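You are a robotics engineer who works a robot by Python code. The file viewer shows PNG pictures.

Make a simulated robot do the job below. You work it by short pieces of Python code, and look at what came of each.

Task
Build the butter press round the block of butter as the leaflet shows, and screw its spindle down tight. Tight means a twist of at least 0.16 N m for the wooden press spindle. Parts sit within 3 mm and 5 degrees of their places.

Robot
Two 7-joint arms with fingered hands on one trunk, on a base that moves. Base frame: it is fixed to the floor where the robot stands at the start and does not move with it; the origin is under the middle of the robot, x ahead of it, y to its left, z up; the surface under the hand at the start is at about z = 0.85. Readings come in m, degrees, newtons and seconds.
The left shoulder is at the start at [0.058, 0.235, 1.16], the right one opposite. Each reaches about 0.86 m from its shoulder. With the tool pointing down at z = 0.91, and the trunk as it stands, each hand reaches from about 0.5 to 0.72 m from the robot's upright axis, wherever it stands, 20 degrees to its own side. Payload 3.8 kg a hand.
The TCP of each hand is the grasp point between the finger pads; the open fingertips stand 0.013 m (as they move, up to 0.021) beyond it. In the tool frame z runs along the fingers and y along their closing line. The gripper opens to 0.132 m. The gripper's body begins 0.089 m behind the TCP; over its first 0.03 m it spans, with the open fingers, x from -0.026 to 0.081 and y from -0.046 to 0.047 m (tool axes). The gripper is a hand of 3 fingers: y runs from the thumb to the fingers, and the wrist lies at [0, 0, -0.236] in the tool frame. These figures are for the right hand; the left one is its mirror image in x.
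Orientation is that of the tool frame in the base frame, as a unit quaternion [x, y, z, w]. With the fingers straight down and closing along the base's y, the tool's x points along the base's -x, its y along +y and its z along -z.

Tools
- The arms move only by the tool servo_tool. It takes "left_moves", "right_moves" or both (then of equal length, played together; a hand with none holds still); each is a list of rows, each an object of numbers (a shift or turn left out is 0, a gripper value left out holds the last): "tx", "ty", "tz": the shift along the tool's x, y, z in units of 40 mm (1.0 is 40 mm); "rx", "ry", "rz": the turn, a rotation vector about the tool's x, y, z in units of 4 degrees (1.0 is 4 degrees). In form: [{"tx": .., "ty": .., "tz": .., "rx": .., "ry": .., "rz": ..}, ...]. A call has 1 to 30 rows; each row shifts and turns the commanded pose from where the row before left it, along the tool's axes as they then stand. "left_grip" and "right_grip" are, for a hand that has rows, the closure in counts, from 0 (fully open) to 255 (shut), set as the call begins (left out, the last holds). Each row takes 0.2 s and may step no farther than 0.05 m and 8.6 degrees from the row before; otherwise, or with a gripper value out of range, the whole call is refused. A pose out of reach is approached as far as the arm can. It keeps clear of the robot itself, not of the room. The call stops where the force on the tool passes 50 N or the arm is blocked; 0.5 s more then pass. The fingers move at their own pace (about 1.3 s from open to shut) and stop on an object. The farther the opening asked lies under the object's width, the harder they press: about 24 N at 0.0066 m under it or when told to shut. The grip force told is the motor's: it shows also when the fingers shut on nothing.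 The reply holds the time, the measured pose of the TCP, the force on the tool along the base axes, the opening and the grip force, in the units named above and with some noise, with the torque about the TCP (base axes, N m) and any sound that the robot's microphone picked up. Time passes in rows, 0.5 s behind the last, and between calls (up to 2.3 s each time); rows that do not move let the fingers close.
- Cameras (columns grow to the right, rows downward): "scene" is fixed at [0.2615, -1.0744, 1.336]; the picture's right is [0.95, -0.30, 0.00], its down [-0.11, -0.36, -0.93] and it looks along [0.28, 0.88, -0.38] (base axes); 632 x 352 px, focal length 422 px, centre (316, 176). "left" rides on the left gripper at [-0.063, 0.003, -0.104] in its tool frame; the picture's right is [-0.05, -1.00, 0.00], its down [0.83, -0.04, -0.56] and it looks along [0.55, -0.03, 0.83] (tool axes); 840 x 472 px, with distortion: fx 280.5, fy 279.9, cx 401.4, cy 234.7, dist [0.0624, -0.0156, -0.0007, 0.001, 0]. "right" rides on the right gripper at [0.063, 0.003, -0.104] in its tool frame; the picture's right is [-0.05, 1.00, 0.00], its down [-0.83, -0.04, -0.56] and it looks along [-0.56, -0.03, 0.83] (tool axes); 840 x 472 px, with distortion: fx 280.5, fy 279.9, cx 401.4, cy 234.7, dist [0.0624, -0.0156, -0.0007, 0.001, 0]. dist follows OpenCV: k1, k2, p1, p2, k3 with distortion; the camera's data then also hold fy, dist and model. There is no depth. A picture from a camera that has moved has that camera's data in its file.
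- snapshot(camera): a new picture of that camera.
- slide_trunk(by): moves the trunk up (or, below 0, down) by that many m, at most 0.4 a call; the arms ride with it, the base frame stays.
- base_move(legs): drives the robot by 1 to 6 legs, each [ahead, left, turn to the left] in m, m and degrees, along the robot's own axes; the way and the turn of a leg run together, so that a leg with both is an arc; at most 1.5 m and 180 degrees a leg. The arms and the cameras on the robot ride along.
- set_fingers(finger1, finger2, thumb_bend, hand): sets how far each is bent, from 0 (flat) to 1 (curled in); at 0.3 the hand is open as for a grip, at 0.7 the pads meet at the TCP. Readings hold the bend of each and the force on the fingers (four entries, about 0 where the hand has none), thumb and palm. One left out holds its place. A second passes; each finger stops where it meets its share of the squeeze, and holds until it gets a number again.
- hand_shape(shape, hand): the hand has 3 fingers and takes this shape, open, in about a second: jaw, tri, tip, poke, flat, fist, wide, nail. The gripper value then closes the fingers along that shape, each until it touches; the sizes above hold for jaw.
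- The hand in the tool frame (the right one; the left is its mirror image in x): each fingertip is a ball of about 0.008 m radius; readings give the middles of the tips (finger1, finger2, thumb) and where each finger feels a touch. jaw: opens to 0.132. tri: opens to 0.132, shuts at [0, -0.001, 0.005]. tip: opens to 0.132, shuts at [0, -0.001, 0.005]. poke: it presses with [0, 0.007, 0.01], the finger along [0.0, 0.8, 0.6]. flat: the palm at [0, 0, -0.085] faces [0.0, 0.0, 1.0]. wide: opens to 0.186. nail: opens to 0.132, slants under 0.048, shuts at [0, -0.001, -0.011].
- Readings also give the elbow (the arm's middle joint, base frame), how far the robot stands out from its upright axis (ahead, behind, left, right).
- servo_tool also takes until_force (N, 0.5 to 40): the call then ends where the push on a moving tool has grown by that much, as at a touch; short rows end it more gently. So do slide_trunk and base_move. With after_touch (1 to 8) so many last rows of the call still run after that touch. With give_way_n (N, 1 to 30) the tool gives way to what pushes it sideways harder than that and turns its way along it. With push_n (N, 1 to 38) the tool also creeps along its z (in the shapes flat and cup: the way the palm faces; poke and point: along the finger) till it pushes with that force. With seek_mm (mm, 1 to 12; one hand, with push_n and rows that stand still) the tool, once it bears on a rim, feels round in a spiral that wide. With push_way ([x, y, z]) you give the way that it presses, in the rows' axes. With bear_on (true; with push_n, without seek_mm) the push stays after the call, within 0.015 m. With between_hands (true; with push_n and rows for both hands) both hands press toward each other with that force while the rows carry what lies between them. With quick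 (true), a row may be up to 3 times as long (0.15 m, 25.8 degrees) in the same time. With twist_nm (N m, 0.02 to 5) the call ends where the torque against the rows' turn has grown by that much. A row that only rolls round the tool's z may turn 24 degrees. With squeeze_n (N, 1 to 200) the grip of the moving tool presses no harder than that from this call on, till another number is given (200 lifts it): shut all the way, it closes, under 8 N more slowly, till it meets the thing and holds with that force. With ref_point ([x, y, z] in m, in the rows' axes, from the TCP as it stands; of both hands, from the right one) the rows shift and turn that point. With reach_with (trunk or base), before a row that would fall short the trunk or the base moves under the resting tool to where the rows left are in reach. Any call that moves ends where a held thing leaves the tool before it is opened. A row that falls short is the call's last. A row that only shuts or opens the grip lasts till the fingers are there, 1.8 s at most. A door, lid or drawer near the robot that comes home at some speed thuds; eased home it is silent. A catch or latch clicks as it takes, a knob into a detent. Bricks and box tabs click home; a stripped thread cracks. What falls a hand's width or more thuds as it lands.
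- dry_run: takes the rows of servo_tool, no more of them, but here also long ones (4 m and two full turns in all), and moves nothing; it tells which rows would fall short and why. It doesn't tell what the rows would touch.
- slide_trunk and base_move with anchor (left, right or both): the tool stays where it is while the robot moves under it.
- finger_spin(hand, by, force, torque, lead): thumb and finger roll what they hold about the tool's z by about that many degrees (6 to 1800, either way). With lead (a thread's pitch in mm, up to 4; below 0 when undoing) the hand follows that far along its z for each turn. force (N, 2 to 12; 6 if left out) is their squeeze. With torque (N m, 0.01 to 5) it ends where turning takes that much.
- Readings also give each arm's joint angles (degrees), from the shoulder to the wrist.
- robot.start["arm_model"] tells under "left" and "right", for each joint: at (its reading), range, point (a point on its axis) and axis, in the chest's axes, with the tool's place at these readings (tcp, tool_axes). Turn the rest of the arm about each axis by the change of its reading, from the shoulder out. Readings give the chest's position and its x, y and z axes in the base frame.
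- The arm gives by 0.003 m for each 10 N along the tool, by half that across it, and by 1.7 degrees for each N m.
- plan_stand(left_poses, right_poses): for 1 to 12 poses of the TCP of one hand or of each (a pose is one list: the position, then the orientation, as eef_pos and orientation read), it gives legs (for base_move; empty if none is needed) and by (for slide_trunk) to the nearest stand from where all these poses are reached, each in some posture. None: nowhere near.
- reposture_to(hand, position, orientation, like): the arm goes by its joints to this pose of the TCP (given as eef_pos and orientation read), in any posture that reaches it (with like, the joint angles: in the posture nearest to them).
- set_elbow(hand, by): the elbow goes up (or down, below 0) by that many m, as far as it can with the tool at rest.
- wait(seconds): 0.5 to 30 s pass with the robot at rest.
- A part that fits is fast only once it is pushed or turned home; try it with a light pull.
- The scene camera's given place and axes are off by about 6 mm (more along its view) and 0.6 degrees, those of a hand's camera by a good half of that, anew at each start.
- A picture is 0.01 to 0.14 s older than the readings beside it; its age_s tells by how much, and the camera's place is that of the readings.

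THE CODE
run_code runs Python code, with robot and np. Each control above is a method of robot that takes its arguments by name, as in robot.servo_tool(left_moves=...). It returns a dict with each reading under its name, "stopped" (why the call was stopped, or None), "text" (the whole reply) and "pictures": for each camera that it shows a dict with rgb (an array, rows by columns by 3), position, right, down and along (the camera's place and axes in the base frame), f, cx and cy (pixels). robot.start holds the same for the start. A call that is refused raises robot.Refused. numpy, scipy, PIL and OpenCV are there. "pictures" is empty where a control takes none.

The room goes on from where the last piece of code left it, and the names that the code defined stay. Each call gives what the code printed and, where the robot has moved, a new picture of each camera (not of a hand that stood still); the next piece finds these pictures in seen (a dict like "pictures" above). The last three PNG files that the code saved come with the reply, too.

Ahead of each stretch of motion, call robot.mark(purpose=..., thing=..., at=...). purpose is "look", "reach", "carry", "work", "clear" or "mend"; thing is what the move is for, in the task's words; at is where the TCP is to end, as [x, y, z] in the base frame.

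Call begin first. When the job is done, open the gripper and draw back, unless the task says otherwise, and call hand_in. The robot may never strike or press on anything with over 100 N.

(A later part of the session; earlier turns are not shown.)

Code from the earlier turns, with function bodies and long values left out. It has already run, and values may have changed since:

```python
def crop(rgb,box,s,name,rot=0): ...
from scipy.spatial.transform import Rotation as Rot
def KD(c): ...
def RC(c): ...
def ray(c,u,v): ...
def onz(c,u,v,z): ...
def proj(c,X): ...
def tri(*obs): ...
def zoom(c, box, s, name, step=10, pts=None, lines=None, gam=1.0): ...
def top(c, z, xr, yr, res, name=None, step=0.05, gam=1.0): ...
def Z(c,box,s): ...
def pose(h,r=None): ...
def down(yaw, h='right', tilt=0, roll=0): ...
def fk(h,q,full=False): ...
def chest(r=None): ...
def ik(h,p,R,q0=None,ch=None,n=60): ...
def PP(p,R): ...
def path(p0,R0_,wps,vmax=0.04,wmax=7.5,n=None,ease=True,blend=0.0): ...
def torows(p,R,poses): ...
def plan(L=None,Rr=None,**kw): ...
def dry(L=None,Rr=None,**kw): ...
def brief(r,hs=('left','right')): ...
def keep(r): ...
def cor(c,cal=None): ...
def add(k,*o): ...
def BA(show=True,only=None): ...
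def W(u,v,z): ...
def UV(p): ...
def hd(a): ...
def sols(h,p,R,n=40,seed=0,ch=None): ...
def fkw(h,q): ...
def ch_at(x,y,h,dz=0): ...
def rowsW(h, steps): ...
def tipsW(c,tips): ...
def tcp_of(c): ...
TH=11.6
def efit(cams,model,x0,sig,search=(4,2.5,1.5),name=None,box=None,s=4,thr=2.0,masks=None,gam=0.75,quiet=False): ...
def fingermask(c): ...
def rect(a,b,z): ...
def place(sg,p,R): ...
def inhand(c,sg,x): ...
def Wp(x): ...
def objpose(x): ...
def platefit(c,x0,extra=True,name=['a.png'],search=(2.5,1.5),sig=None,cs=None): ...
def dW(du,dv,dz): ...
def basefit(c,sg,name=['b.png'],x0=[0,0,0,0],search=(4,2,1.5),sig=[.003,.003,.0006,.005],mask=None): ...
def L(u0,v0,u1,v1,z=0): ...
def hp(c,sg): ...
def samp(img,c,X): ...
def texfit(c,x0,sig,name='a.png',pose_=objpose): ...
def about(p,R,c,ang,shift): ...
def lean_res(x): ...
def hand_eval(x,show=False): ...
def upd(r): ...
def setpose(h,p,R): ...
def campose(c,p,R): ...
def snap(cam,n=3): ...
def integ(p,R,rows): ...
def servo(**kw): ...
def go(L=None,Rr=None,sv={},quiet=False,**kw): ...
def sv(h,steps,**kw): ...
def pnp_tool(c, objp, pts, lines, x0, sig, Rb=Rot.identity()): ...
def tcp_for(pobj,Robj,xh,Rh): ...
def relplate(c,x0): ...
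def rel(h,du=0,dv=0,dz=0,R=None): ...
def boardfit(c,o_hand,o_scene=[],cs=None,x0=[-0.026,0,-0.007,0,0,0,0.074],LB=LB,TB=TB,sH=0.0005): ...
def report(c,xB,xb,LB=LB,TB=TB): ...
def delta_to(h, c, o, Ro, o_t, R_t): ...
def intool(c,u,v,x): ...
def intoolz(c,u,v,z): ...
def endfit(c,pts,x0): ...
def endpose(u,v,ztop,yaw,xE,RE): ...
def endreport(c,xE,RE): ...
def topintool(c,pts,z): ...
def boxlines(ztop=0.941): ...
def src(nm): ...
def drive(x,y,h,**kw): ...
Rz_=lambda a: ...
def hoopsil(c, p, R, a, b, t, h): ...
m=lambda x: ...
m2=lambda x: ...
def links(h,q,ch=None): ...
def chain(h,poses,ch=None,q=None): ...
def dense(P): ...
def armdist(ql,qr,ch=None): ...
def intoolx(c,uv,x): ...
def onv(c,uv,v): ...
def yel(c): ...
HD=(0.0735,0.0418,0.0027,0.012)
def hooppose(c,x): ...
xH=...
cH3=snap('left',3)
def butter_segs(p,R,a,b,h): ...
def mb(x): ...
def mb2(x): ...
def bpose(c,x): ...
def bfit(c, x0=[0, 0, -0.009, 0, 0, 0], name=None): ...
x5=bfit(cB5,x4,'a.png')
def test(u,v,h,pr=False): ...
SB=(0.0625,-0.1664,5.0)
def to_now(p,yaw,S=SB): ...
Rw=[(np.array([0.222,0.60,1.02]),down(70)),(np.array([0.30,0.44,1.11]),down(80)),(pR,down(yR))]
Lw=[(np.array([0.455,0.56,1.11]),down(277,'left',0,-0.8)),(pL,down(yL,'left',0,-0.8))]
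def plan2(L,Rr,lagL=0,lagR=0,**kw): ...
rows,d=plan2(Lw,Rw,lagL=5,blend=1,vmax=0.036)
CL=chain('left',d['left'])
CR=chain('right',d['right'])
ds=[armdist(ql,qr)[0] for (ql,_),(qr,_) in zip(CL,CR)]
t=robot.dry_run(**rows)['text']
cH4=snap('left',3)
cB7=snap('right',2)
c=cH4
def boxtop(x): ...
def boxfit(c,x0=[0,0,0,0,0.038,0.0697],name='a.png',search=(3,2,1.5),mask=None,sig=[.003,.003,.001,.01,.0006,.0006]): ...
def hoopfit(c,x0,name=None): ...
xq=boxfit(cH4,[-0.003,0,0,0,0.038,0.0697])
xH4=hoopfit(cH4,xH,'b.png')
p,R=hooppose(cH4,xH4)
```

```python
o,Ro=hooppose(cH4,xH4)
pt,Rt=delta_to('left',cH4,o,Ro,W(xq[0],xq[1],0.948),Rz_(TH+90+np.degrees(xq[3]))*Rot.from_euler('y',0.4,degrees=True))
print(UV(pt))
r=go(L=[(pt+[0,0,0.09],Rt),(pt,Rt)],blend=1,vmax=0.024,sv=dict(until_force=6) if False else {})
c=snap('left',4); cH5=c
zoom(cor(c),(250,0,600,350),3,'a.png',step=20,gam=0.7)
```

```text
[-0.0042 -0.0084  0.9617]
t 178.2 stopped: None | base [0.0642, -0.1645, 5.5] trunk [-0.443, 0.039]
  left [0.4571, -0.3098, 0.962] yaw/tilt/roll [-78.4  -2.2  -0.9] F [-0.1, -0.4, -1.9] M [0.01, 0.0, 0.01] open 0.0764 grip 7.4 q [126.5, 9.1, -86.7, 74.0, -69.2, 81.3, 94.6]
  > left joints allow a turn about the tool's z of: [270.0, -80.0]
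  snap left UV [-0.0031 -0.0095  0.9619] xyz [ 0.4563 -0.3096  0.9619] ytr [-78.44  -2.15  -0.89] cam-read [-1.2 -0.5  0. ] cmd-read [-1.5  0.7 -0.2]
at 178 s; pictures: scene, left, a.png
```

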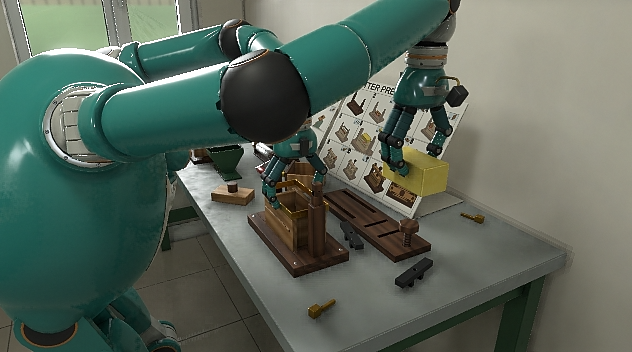

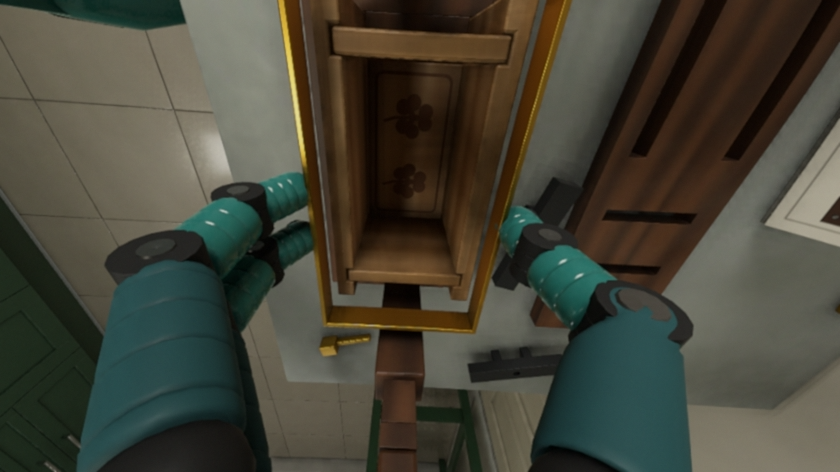

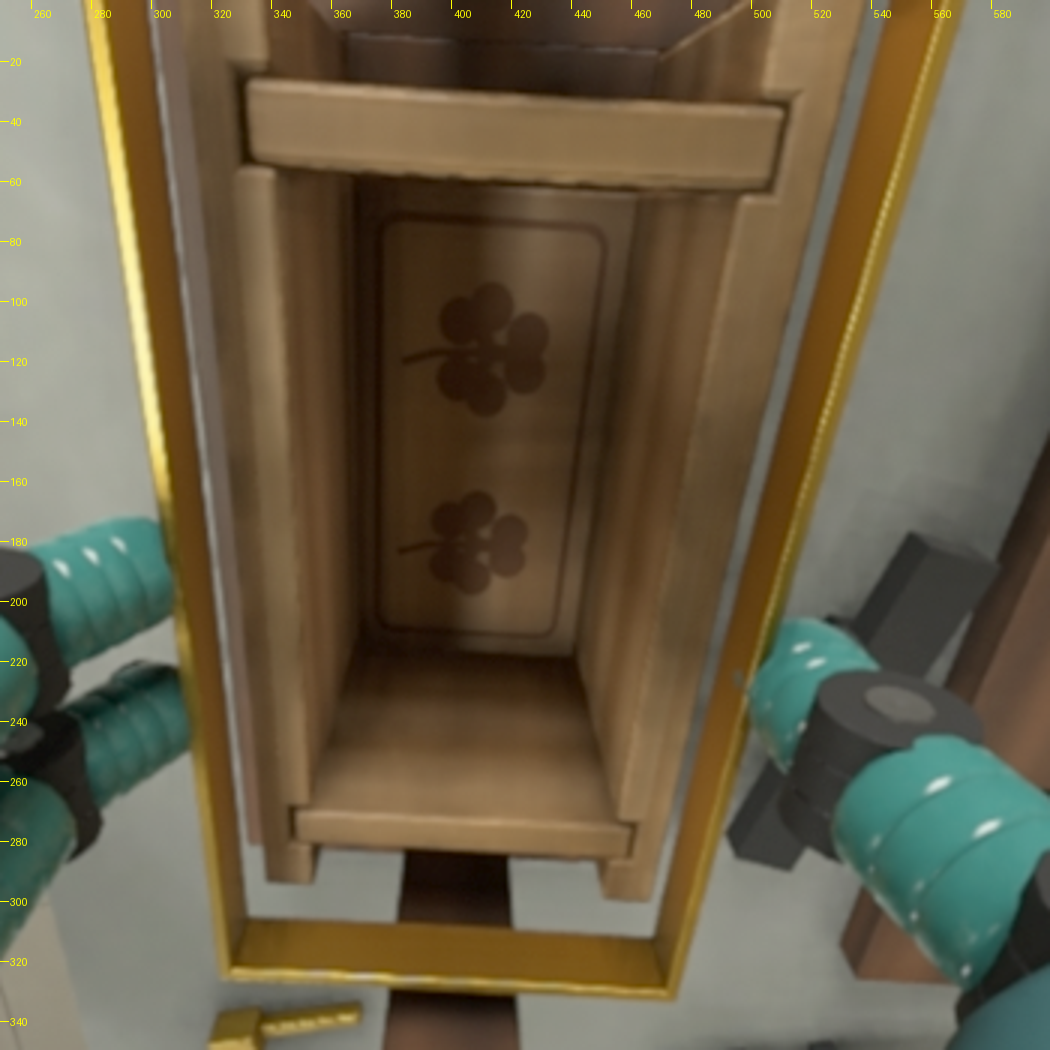

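```python
def hoopfit2(c,x0,name=None,free=True):
    m=lambda x:(hoopsil(c,*hooppose(c,x),HD[0],x[6],x[7],x[8]),)
    x=efit([c],m,list(x0[:6])+[0.0418,0.0027,0.012],[.002,.002,.001,.015,.02,.02,.0002,.0002,.0004],search=(1.5,1.2),masks=[fingermask(c)],name=[name])
    return x
xH5=hoopfit2(cH5,xH4,'b.png'); xq5=boxfit(cH5,xq,search=(3,1.5,1.2))
def relrep(c,xh,xq):
    o,Ro=hooppose(c,xh); print('hoop-box (mm)',np.round((UV(o)-[xq[0],xq[1],0.941+xq[2]])*1000,2),'yaw/pitch/roll',np.round((Rz_(-TH-90-np.degrees(xq[3]))*Ro).as_euler('ZYX',degrees=True),2)); return o,Ro
relrep(cH5,xH5,xq5)
cs=snap('scene',4)
zoom(cor(cs),(250,160,340,250),11,'c.png',step=10,gam=0.7)
```

```text
fit [-0.0072 -0.0019  0.0151  0.0192  0.0427  0.0011  0.0417  0.0021  0.013 ] n 153 med|e| 0.16 sd [0.0006 0.     0.0005 0.0027 0.0018 0.0007 0.0002 0.0001 0.0003]
b.png (254, 0, 595, 348) 2.8735632183908044
fit [-0.0036 -0.0001  0.001   0.0014  0.0376  0.069 ] n 138 med|e| 0.21 sd [0.     0.     0.0001 0.0009 0.     0.0002]
a.png (284, 0, 543, 314) 3.1847133757961785
hoop-box (mm) [ 2.21 -1.6   5.04] yaw/pitch/roll [-0.17  0.3  -0.2 ]
at 178 s; pictures: b.png, a.png, c.png
```

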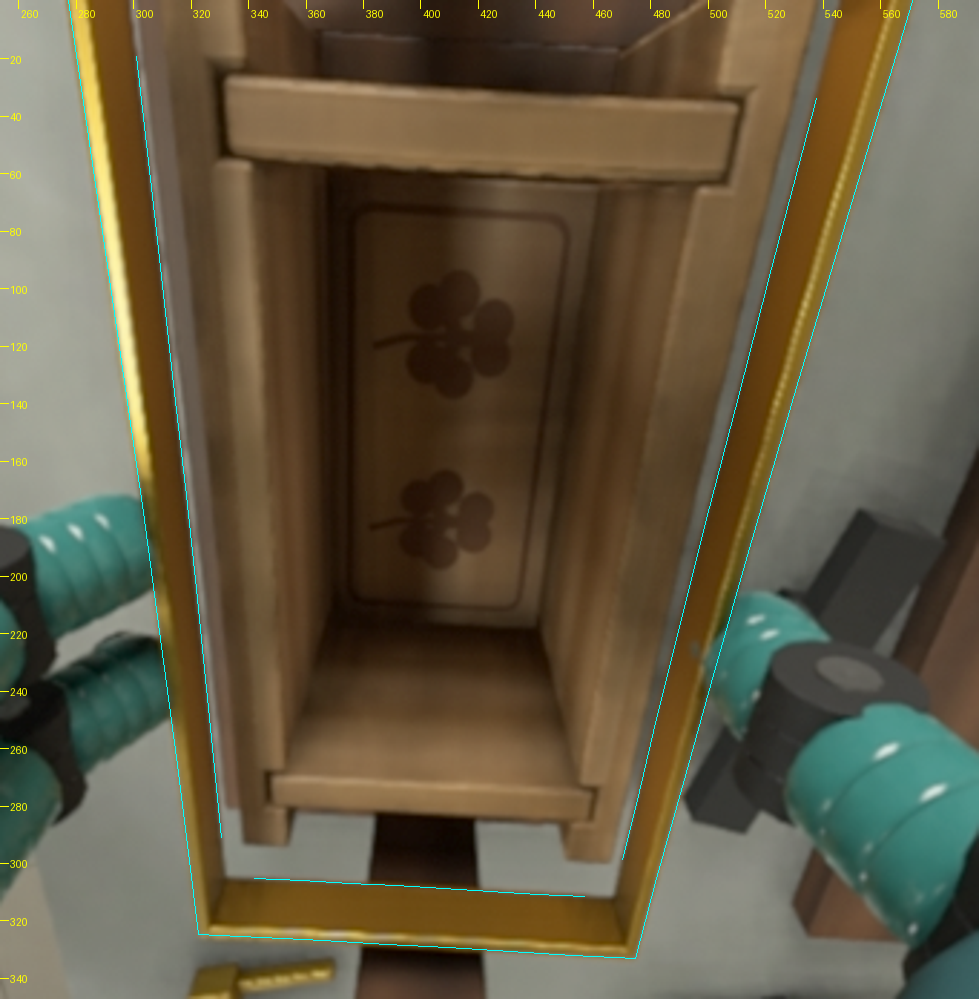

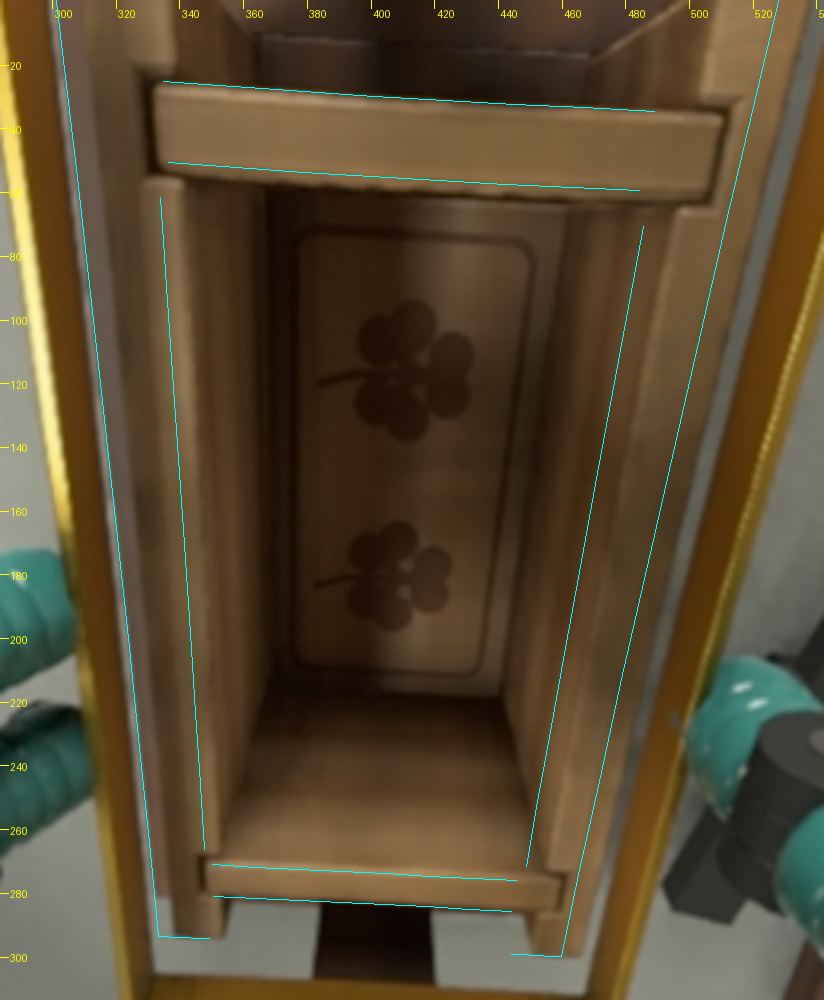

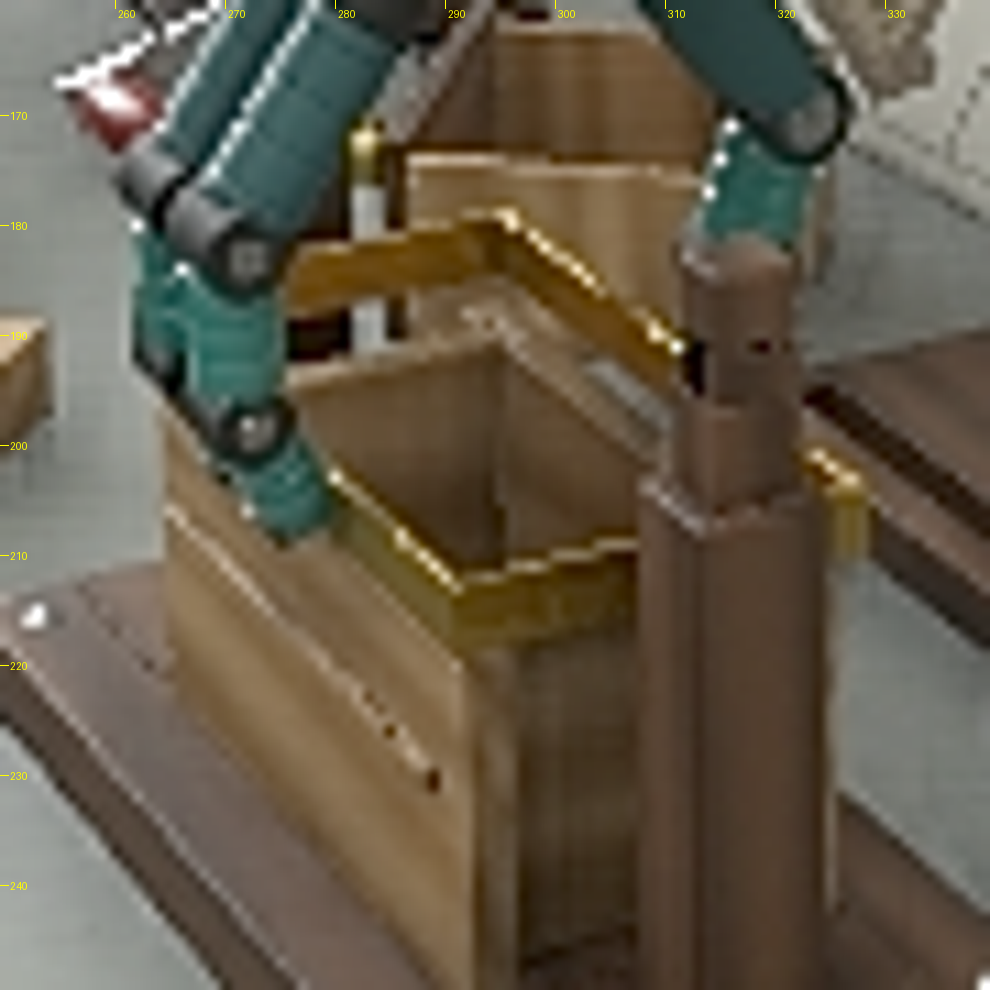

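```python
def boxtop(x):
    sg=[]
    for s in(-1,1):
        sg+=[L(s*x[4],-x[5],s*x[4],x[5]),L(s*(x[4]-0.0094),-0.048,s*(x[4]-0.0094),0.048)]
        for t in(-1,1): sg+=[L(s*x[4],t*x[5],s*(x[4]-0.0094),t*x[5]),]
        sg+=[L(-0.027,s*0.0508,0.027,s*0.0508),L(-0.027,s*0.0588,0.027,s*0.0588)]
    return place(sg,W(x[0],x[1],0.941+x[2]),Rz_(TH+np.degrees(x[3])))
xq5=boxfit(cH5,[-0.0005,-0.0003,0.0008,0.001,0.038,0.0697],search=(2,1.5,1.2))
relrep(cH5,xH5,xq5)
c=cH5; cc=cor(c)
# direct look at the far corners
Zc=Z(cc,(250,0),3)
for nm,xy,z in[('box FL',(267,881),0.9418),('box FR',(650,899),0.9418),('hoop FL',(247,917),0.947),('hoop FR',(655,938),0.947)]: print(nm,UV(onz(*Zc(*xy),z)))
```

```text
fit [-0.0005 -0.0003 -0.0001  0.0012  0.0383  0.07  ] n 224 med|e| 0.29 sd [0.     0.     0.0001 0.0007 0.     0.0002]
a.png (292, 0, 555, 315) 3.1746031746031744
hoop-box (mm) [-0.95 -1.4   6.16] yaw/pitch/roll [-0.16  0.3  -0.2 ]
box FL [-0.0382 -0.0689  0.9418]
box FR [ 0.0378 -0.0684  0.9418]
hoop FL [-0.0412 -0.0737  0.947 ]
hoop FR [ 0.0387 -0.0736  0.947 ]
at 178 s; pictures: a.png
```

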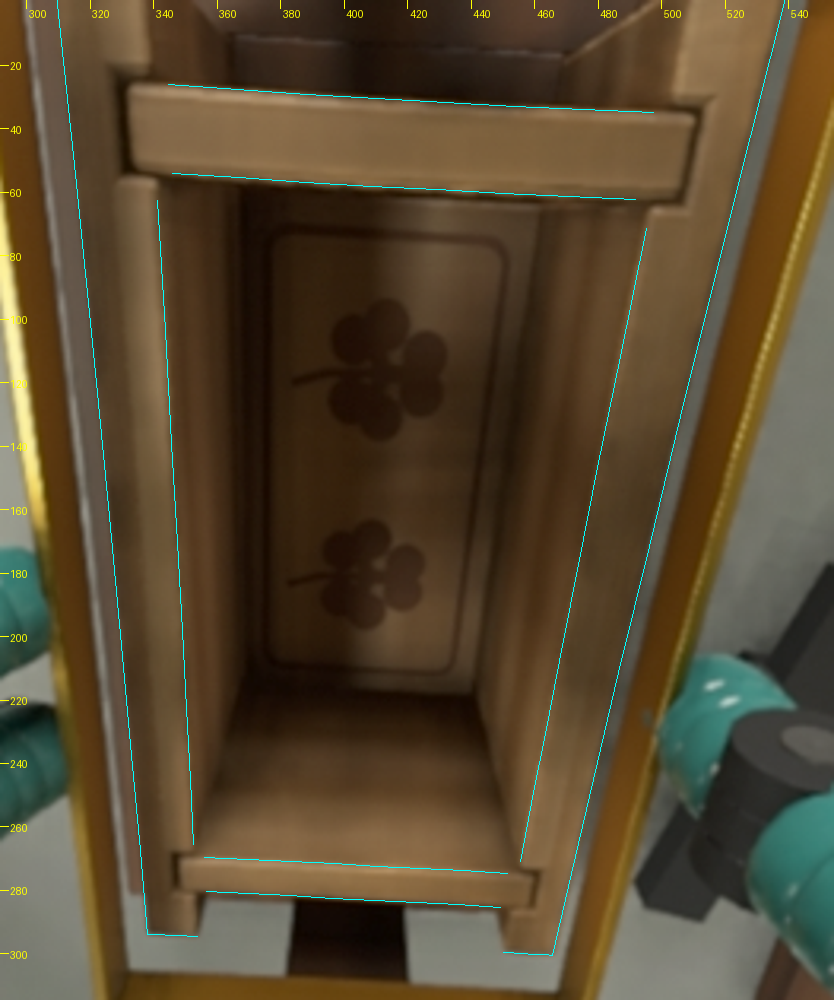

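```python
r=sv('left',[dW(0.001,0.0018,-0.002),dW(0,0,-0.0015)])
c=snap('left',4); cH6=c
xH6=hoopfit2(c,xH5,'b.png'); 
g=xq5.copy()
xq6=boxfit(c,g,search=(3,1.5,1.2)); relrep(c,xH6,xq6)
```

```text
t 179.0 stopped: None | base [0.0642, -0.1645, 5.5] trunk [-0.443, 0.039]
  left [0.4563, -0.3073, 0.9585] yaw/tilt/roll [-78.4  -2.2  -0.9] F [-0.1, 0.0, -1.5] M [-0.02, 0.0, 0.03] open 0.0764 grip 7.5 q [126.1, 9.5, -87.0, 74.5, -69.5, 81.0, 94.6]
  > left joints allow a turn about the tool's z of: [270.0, -80.0]
   UV [-0.0026 -0.0071  0.9584] tips [[-0.0126, 0.0449, 0.0059], [0.012, 0.0446, 0.0057], [0.0002, -0.0503, 0.0049]] ff [4.4, 3.9, 0.0, 0.0, 8.2, 0.1]
  snap left UV [-0.0025 -0.0071  0.9582] xyz [ 0.4564 -0.3072  0.9582] ytr [-78.47  -2.18  -0.92] cam-read [ 0.6  0.3 -1.4] cmd-read [-0.1  0.1 -0.1]
fit [-0.0074 -0.002   0.0148  0.0108  0.0433  0.0015  0.0418  0.0024  0.0121] n 152 med|e| 0.13 sd [0.0004 0.     0.0004 0.003  0.0016 0.0006 0.0001 0.0001 0.0002]
b.png (255, 0, 595, 346) 2.8901734104046244
fit [-0.0012 -0.0006 -0.0006  0.0017  0.0388  0.0698] n 215 med|e| 0.23 sd [0.     0.     0.0001 0.0008 0.     0.0001]
a.png (284, 0, 553, 322) 3.1055900621118013
hoop-box (mm) [0.55 1.41 3.19] yaw/pitch/roll [-0.23  0.31  0.3 ]
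at 179 s; pictures: scene, left, b.png, a.png
```

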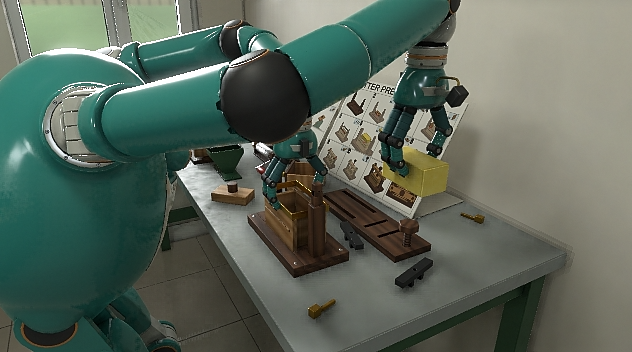

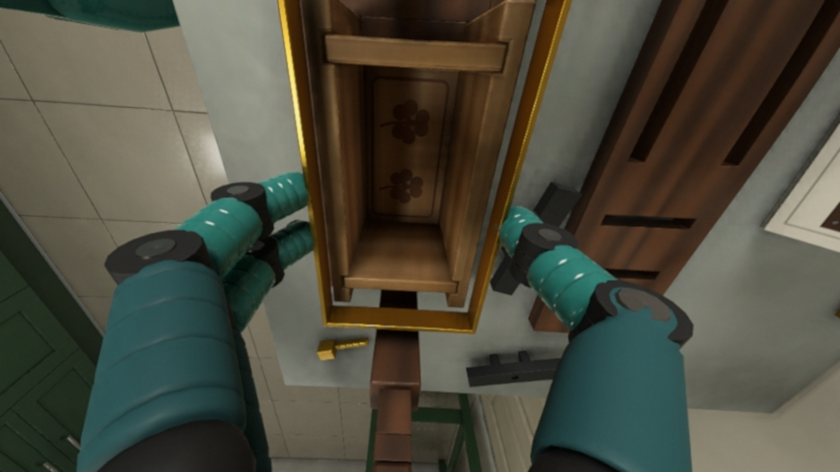

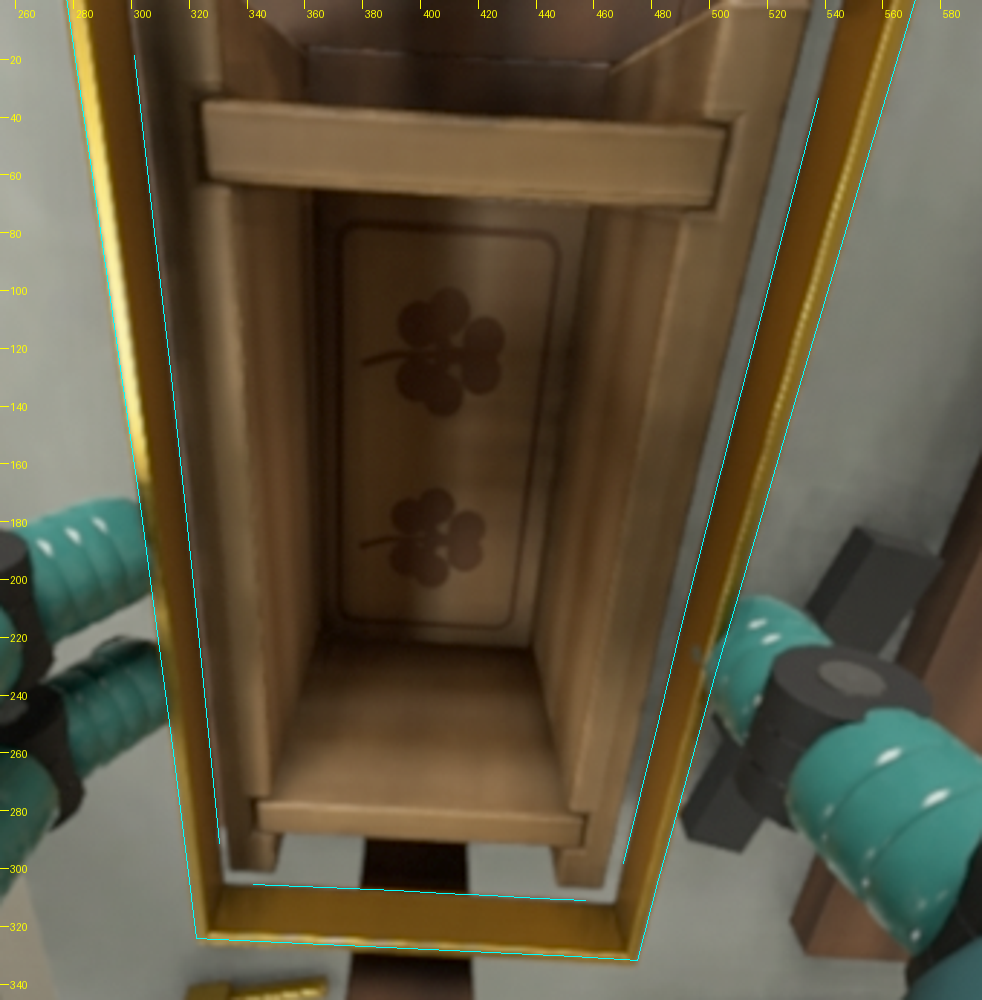

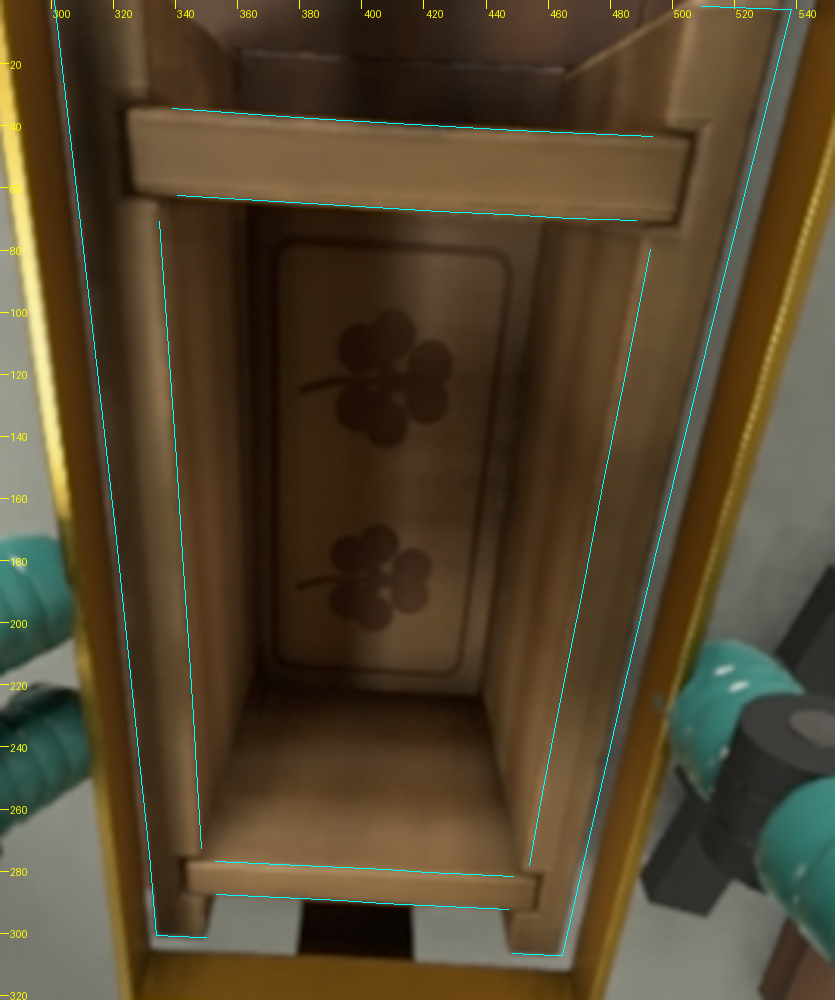

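```python
r=sv('left',[dW(-0.0008,-0.0007,-0.0005)]+[dW(0,0,-0.002)]*4,until_force=2.0)
c=snap('left',4); cH7=c
xH7=hoopfit2(c,xH6,'b.png'); 
xq7=boxfit(c,[-0.0015,-0.0006,0,0.0015,0.038,0.0697],search=(3,1.5,1.2),name=None); relrep(c,xH7,xq7)
zoom(cor(snap('scene',4)),(250,160,340,250),11,'c.png',step=10,gam=0.7)
```

```text
t 180.4 stopped: None | base [0.0642, -0.1645, 5.5] trunk [-0.443, 0.039]
  left [0.4564, -0.3077, 0.9471] yaw/tilt/roll [-78.4  -2.2  -0.9] F [0.0, 0.4, -1.0] M [0.03, 0.0, -0.01] open 0.0764 grip 7.9 q [125.4, 8.9, -87.6, 74.3, -70.1, 80.2, 94.7]
  > left joints allow a turn about the tool's z of: [270.0, -80.0]
   UV [-0.0032 -0.0077  0.949 ] tips [[-0.0126, 0.0449, 0.0059], [0.012, 0.0446, 0.0057], [0.0002, -0.0503, 0.0049]] ff [4.4, 3.9, 0.1, 0.0, 8.2, 0.0]
  snap left UV [-0.0027 -0.0078  0.948 ] xyz [ 0.4563 -0.3079  0.948 ] ytr [-78.41  -2.19  -0.9 ] cam-read [ 0.8 -0.4  0.8] cmd-read [-0.6 -0.2  1.9]
fit [-0.0071 -0.002   0.0147  0.0224  0.0416  0.0009  0.0418  0.0027  0.0121] n 109 med|e| 0.15 sd [0.0004 0.     0.0004 0.0037 0.0018 0.0008 0.0001 0.0001 0.0002]
b.png (255, 0, 595, 347) 2.881844380403458
fit [-0.0015 -0.0002 -0.0011  0.004   0.0382  0.0703] n 236 med|e| 0.21 sd [0.     0.     0.0001 0.0007 0.     0.0001]
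hoop-box (mm) [ 0.57 -0.01 -6.25] yaw/pitch/roll [-0.28  0.2  -0.39]
at 180 s; pictures: scene, left, b.png, c.png
```

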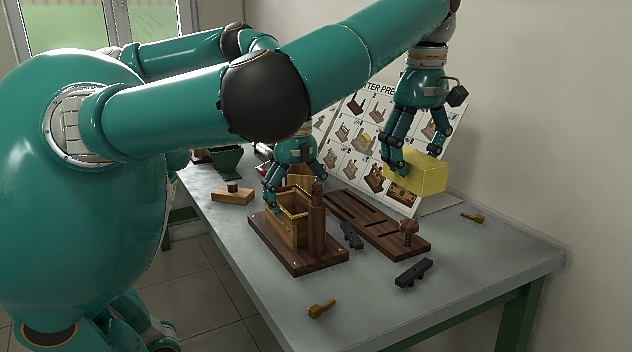

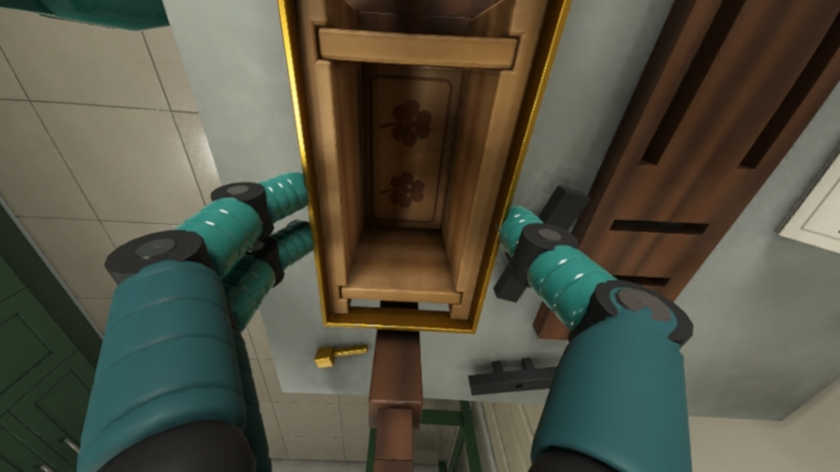

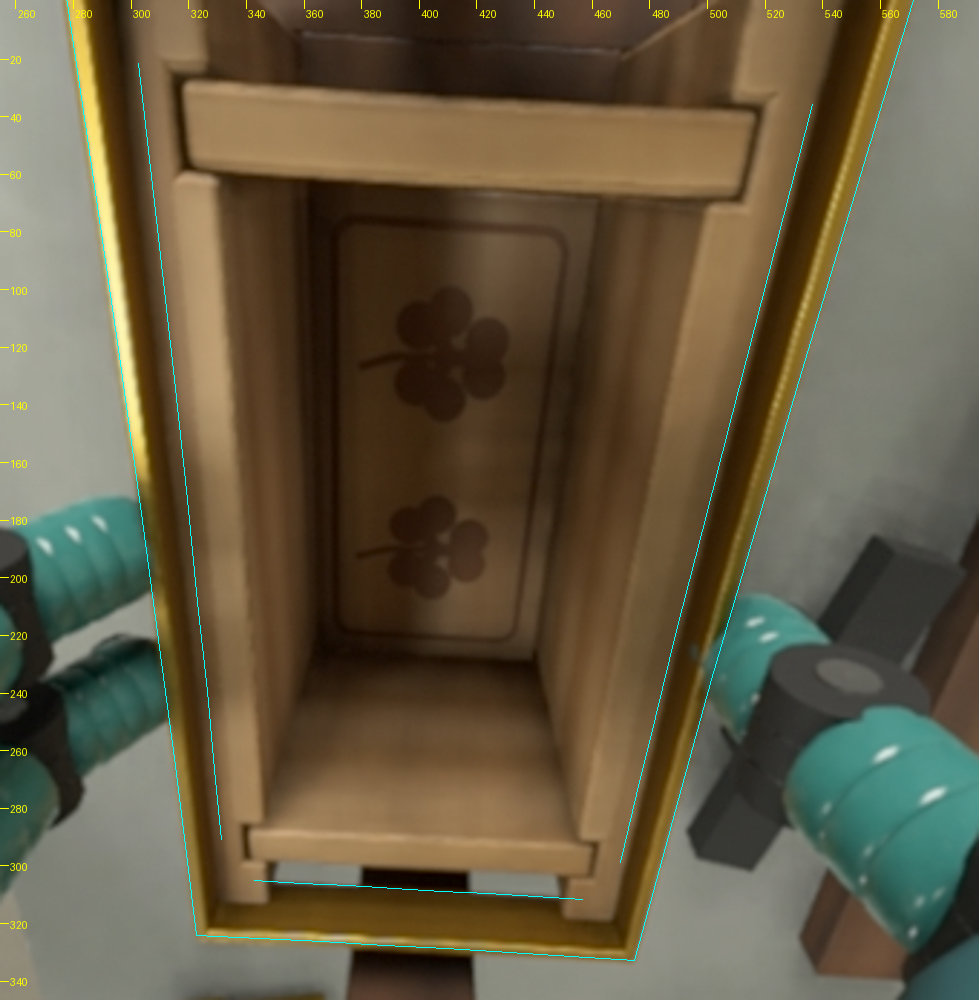

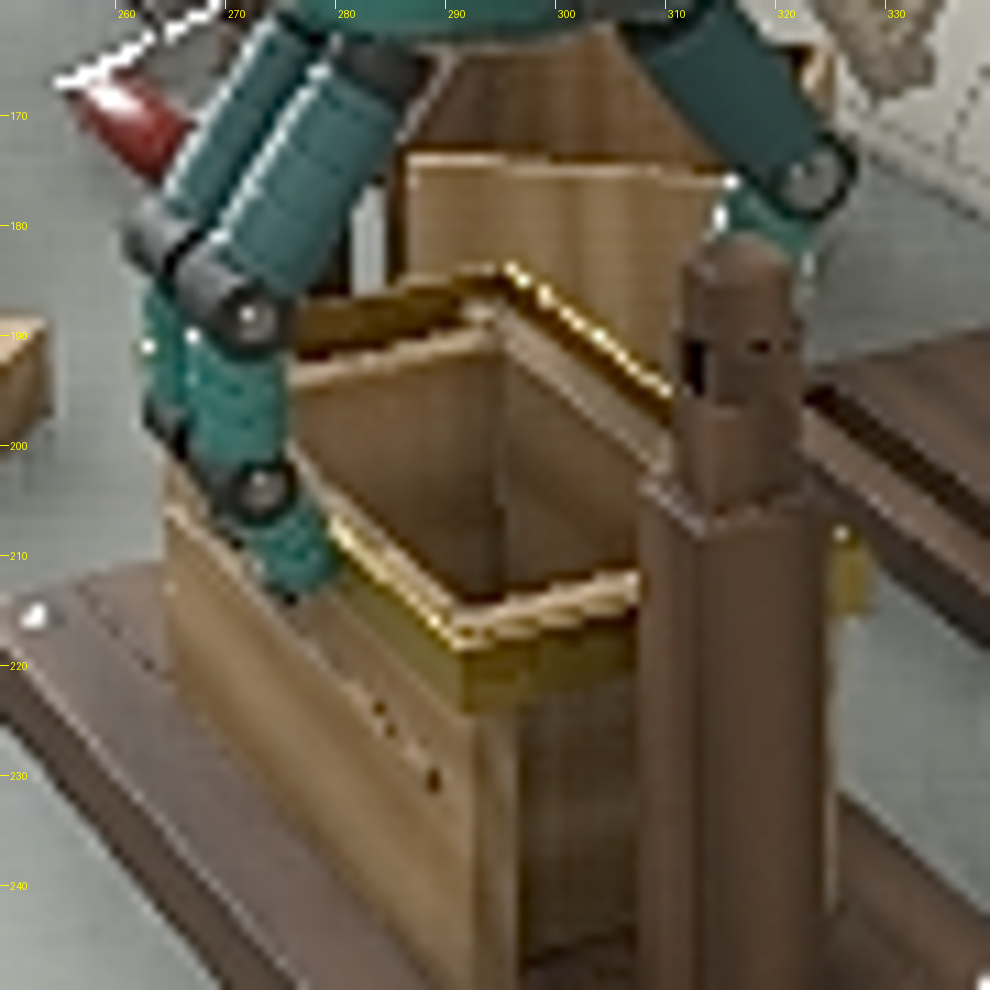

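```python
r=sv('left',[dW(-0.0003,0,-0.004),dW(0,0,-0.004),dW(0,0,-0.004)]+[dW(0,0,-0.002)]*6,until_force=3.0)
c=snap('left',4); cH8=c
xH8=hoopfit2(c,xH7,None); 
xq8=boxfit(c,[-0.0015,-0.0004,-0.001,0.003,0.038,0.0697],search=(3,1.5,1.2),name='a.png'); relrep(c,xH8,xq8)
zoom(cor(snap('scene',4)),(250,160,340,250),11,'c.png',step=10,gam=0.7)
```

```text
t 182.4 stopped: stopped in row 7 (left hand): the force on the tool changed by as much as was asked; the commanded pose now lies on the row's line, as far along as the tool got | base [0.0642, -0.1645, 5.5] trunk [-0.442, 0.04]
  left [0.456, -0.3081, 0.9318] yaw/tilt/roll [-78.4  -2.2  -1.1] F [-0.3, -0.3, 1.4] M [0.02, 0.03, 0.0] open 0.0764 grip 8.1 q [124.0, 8.2, -88.7, 74.5, -71.1, 78.8, 95.0]
  > left joints allow a turn about the tool's z of: [270.0, -80.0]
  > stopped in row 7 (left hand): the force on the tool changed by as much as was asked; the commanded pose now lies on the row's line, as far along as the tool got
   UV [-0.0031 -0.0079  0.9318] tips [[-0.0126, 0.0449, 0.0059], [0.012, 0.0446, 0.0057], [0.0002, -0.0503, 0.0049]] ff [4.4, 3.9, 0.1, 0.1, 8.2, 0.1]
  snap left UV [-0.0029 -0.0078  0.932 ] xyz [ 0.4561 -0.3079  0.932 ] ytr [-78.44  -2.15  -1.  ] cam-read [0.4 0.5 0.7] cmd-read 
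fit [-0.0063 -0.0017  0.014   0.0324  0.0234  0.009   0.0418  0.0028  0.0121] n 39 med|e| 0.22 sd [0.0006 0.0001 0.0005 0.0041 0.004  0.0018 0.0001 0.0001 0.0002]
fit [-0.0012 -0.0002 -0.0005  0.0035  0.0384  0.0704] n 229 med|e| 0.24 sd [0.     0.     0.     0.0006 0.     0.0001]
a.png (252, 0, 597, 359) 2.785515320334262
hoop-box (mm) [ -0.14  -0.84 -22.17] yaw/pitch/roll [-0.76 -0.81 -0.85]
at 182 s; pictures: scene, left, a.png, c.png
```

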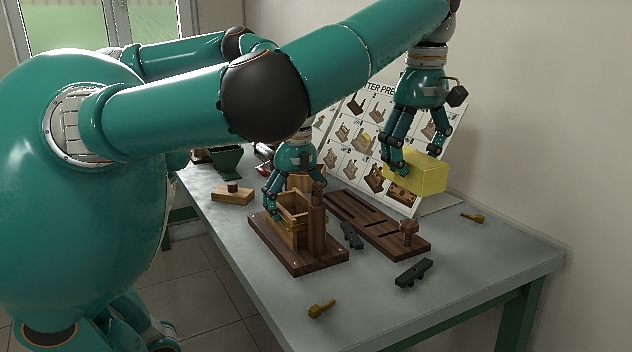

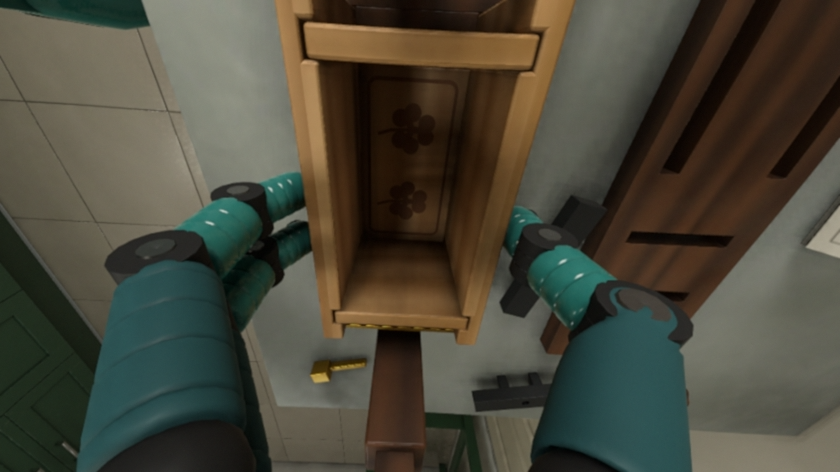

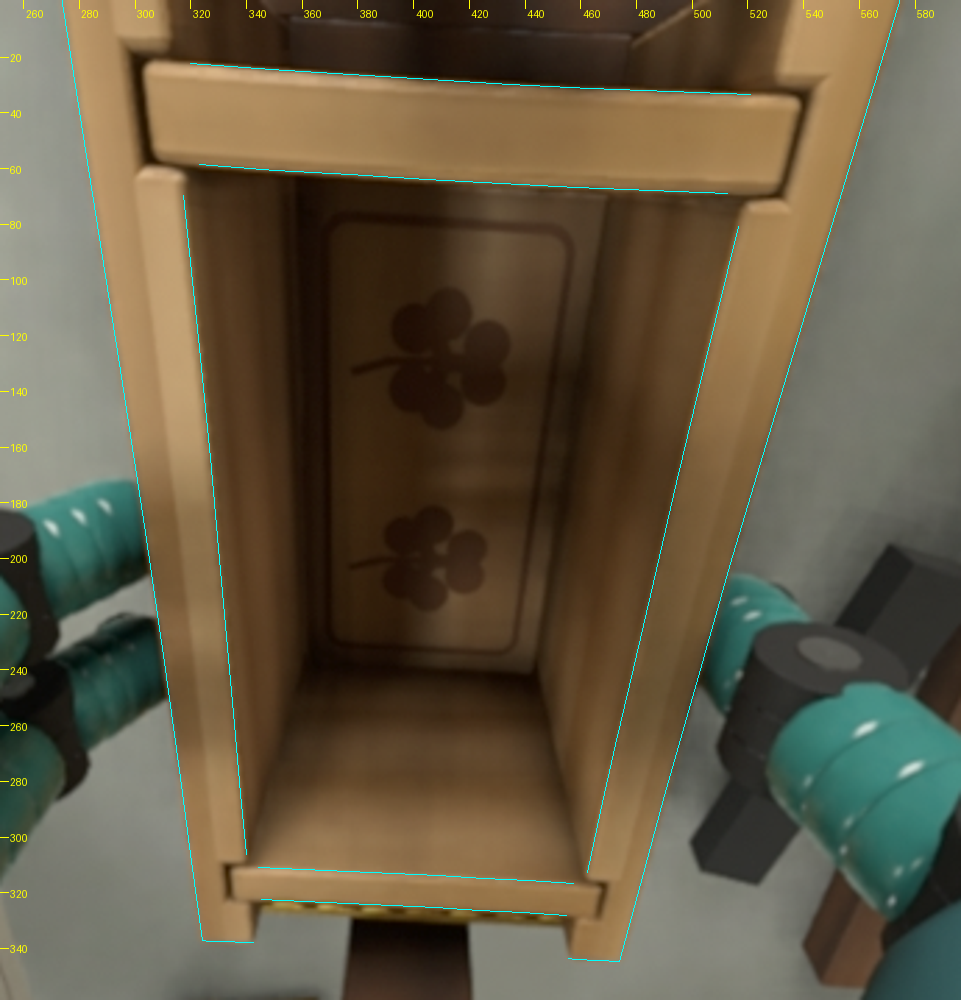

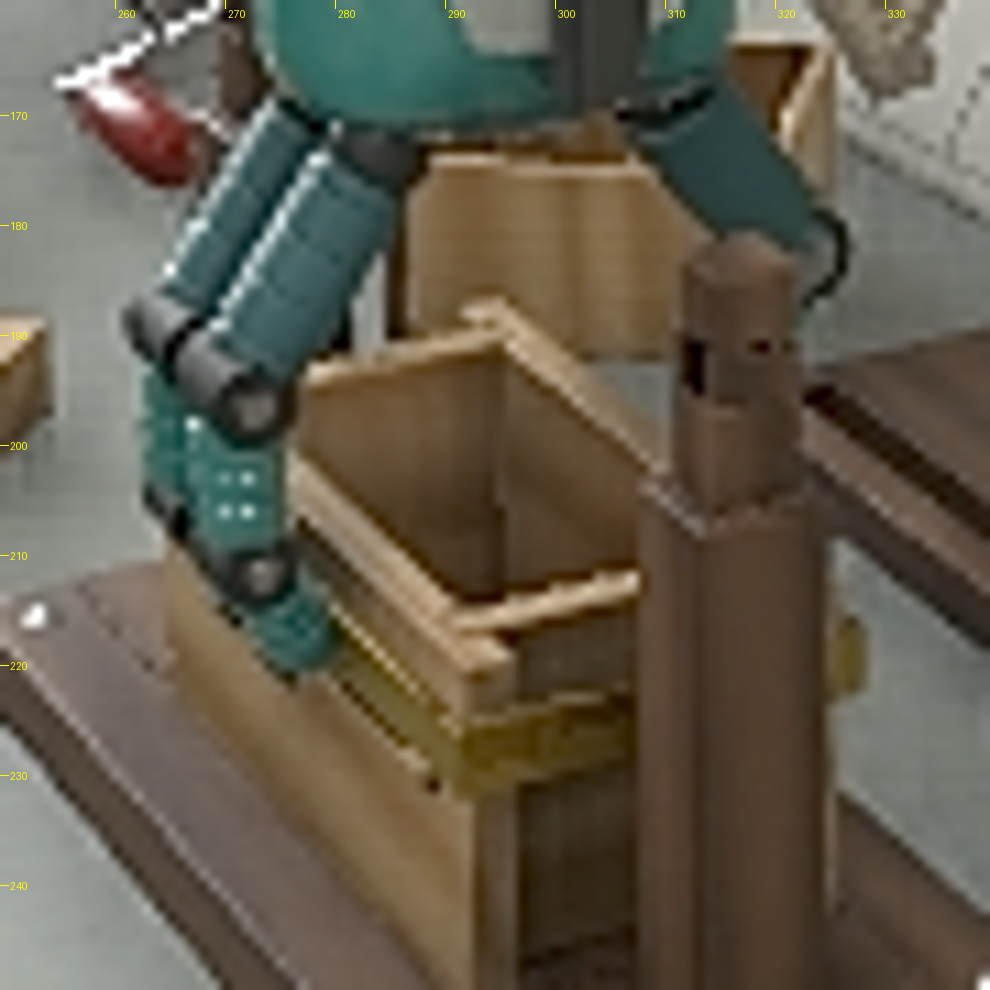

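```python
pX=np.array([0.4507,0.514,0.975])
Lw=[(W(-0.003,-0.008,1.00),down(281.6,'left',-1,0)),(W(0.0,0.05,1.075),down(283,'left')),(W(0.10,0.50,1.11),down(292,'left')),(W(0.15,0.76,1.06),down(297,'left')),(pX,down(297.6,'left'))]
Rw=[(W(0.015,-0.04,1.095),down(101.6)),(W(0,0,1.05),down(101.6)),(W(0,0,0.994),down(101.6))]
rows,d=plan2(Lw,Rw,lagL=0,lagR=9,blend=1,vmax=0.043)
CL=chain('left',d['left']); CR=chain('right',d['right'])
for (ql,_),(qr,_),(p,R),(p2,R2) in list(zip(CL,CR,d['right'],d['left'])): print(armdist(ql,qr)[0],UV(p),UV(p2),ql,UV(links('left',ql)[1]))
print(len(CL),robot.dry_run(**rows)['text'])
q,e=ik('left',[0.4507,0.514,0.868],down(297.6,'left'),CL[-1][0]); print(q,[UV(x) for x in links('left',q)])
```

```text
0.247 [ 0.092  -0.2448  1.0966] [-0.0029 -0.0079  0.9521] [125.8   9.4 -87.6  75.3 -70.   79.8  95.2] [0.0001 0.2791 1.2408]
0.251 [ 0.092  -0.2448  1.0966] [-0.003  -0.008   0.9894] [129.   11.2 -85.6  75.5 -67.7  82.   94.9] [-0.0037  0.284   1.2622]
0.261 [ 0.092  -0.2448  1.0966] [-0.0032  0.0012  1.0292] [132.1  14.4 -83.6  76.9 -65.   84.4  95. ] [-0.0062  0.2966  1.2854]
0.291 [ 0.092  -0.2448  1.0966] [-0.0024  0.0321  1.0653] [134.2  21.3 -81.9  82.8 -62.5  86.2  96. ] [-0.0026  0.3301  1.3093]
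0.321 [ 0.092  -0.2448  1.0966] [0.0028 0.0634 1.078 ] [134.2  27.3 -81.5  88.5 -61.7  86.5  96.7] [0.0027 0.3623 1.3186]
0.351 [ 0.092  -0.2448  1.0966] [0.0098 0.0962 1.0843] [133.8  33.2 -81.5  93.7 -61.2  86.7  96.9] [0.0063 0.3951 1.3239]
0.379 [ 0.092  -0.2448  1.0966] [0.0179 0.1324 1.0898] [133.2  39.6 -81.7  98.7 -60.7  87.   96.3] [0.0072 0.4312 1.3271]
0.406 [ 0.092  -0.2448  1.0966] [0.0267 0.1713 1.0946] [132.6  46.4 -82.  103.2 -60.3  87.6  94.7] [0.0041 0.4696 1.3287]
0.435 [ 0.092  -0.2448  1.0966] [0.036  0.2124 1.0986] [132.   53.5 -82.5 107.  -59.9  88.4  92.3] [-0.0036  0.5091  1.3283]
0.469 [ 0.0875 -0.2329  1.0966] [0.0458 0.2552 1.102 ] [131.5  60.7 -83.3 109.9 -59.8  89.5  88.8] [-0.0161  0.5477  1.3261]
0.469 [ 0.0788 -0.2099  1.0966] [0.0558 0.299  1.1047] [131.   67.8 -84.4 111.8 -59.9  90.8  84.3] [-0.0325  0.5841  1.3218]
0.469 [ 0.0696 -0.1855  1.0965] [0.0659 0.3433 1.1068] [130.7  74.6 -85.8 112.6 -60.3  92.4  79. ] [-0.0522  0.6166  1.3163]
0.469 [ 0.0609 -0.1621  1.0965] [0.0758 0.3875 1.1084] [130.4  80.9 -87.4 112.2 -61.2  94.1  73.1] [-0.0733  0.6444  1.3094]
0.469 [ 0.0525 -0.1399  1.0963] [0.0854 0.4312 1.1094] [130.2  86.4 -89.1 110.7 -62.5  95.8  66.9] [-0.0938  0.6666  1.3022]
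0.469 [ 0.0445 -0.1187  1.0962] [0.0945 0.4736 1.1099] [129.9  91.  -90.8 108.2 -64.   97.4  60.5] [-0.1122  0.6836  1.295 ]
0.469 [ 0.037  -0.0985  1.096 ] [0.103  0.5147 1.1098] [129.6  94.7 -92.3 104.8 -65.7  98.8  54.1] [-0.1277  0.6961  1.2886]
0.469 [ 0.0297 -0.0792  1.0957] [0.1118 0.5587 1.1076] [128.8  97.8 -93.8 100.4 -67.8  99.9  47.1] [-0.1409  0.706   1.2819]
0.469 [ 0.0228 -0.0609  1.0954] [0.1207 0.6046 1.1028] [127.5 100.1 -95.1  94.9 -70.  100.3  39.5] [-0.1506  0.713   1.2759]
0.469 [ 0.0163 -0.0434  1.0951] [0.1294 0.65   1.0956] [125.6 101.4 -96.3  88.3 -71.9 100.   31.7] [-0.1558  0.7171  1.2709]
0.469 [ 0.0093 -0.0248  1.0886] [0.1373 0.6923 1.0862] [123.3 101.5 -97.3  81.1 -73.2  99.1  24.4] [-0.1551  0.7182  1.2673]
0.47 [ 0.0026 -0.007   1.0694] [0.1442 0.729  1.0748] [120.5 100.9 -98.1  73.9 -73.7  97.6  17.9] [-0.1511  0.7178  1.2637]
0.47 [0.     0.     1.0482] [0.1495 0.7575 1.0615] [117.5  99.7 -98.6  67.6 -73.3  95.7  12.8] [-0.1441  0.716   1.2599]
0.471 [0.     0.     1.0269] [0.1534 0.7783 1.0354] [112.7  98.8 -99.   63.8 -72.   91.9   9. ] [-0.1385  0.7159  1.2525]
0.472 [0.     0.     1.0054] [0.1561 0.7928 0.996 ] [106.4  97.8 -99.3  61.9 -69.6  86.2   6.4] [-0.1329  0.7166  1.2417]
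0.473 [0.    0.    0.994] [0.1571 0.7984 0.975 ] [103.2  97.1 -99.6  61.1 -68.3  83.3   5.4] [-0.1296  0.7167  1.2355]
25 every row is in reach
left fingertips at the last pose, as now bent (base frame): [[0.404, 0.504, 0.968], [0.415, 0.483, 0.969], [0.494, 0.537, 0.971]]
right fingertips at the last pose, as now bent (base frame): [[0.431, -0.318, 0.989], [0.426, -0.294, 0.99], [0.49, -0.294, 0.991]]
[  89.2   92.7 -100.7   61.5  -62.7   68.3    4.3] [array([-0.2731,  0.4381,  1.1535]), array([-0.1135,  0.7157,  1.2018]), array([0.157 , 0.7984, 1.1047]), array([0.1571, 0.7984, 1.0497]), array([0.1572, 0.7983, 0.9584]), array([0.1573, 0.7982, 0.8684])]
at 182 s; pictures: scene
```

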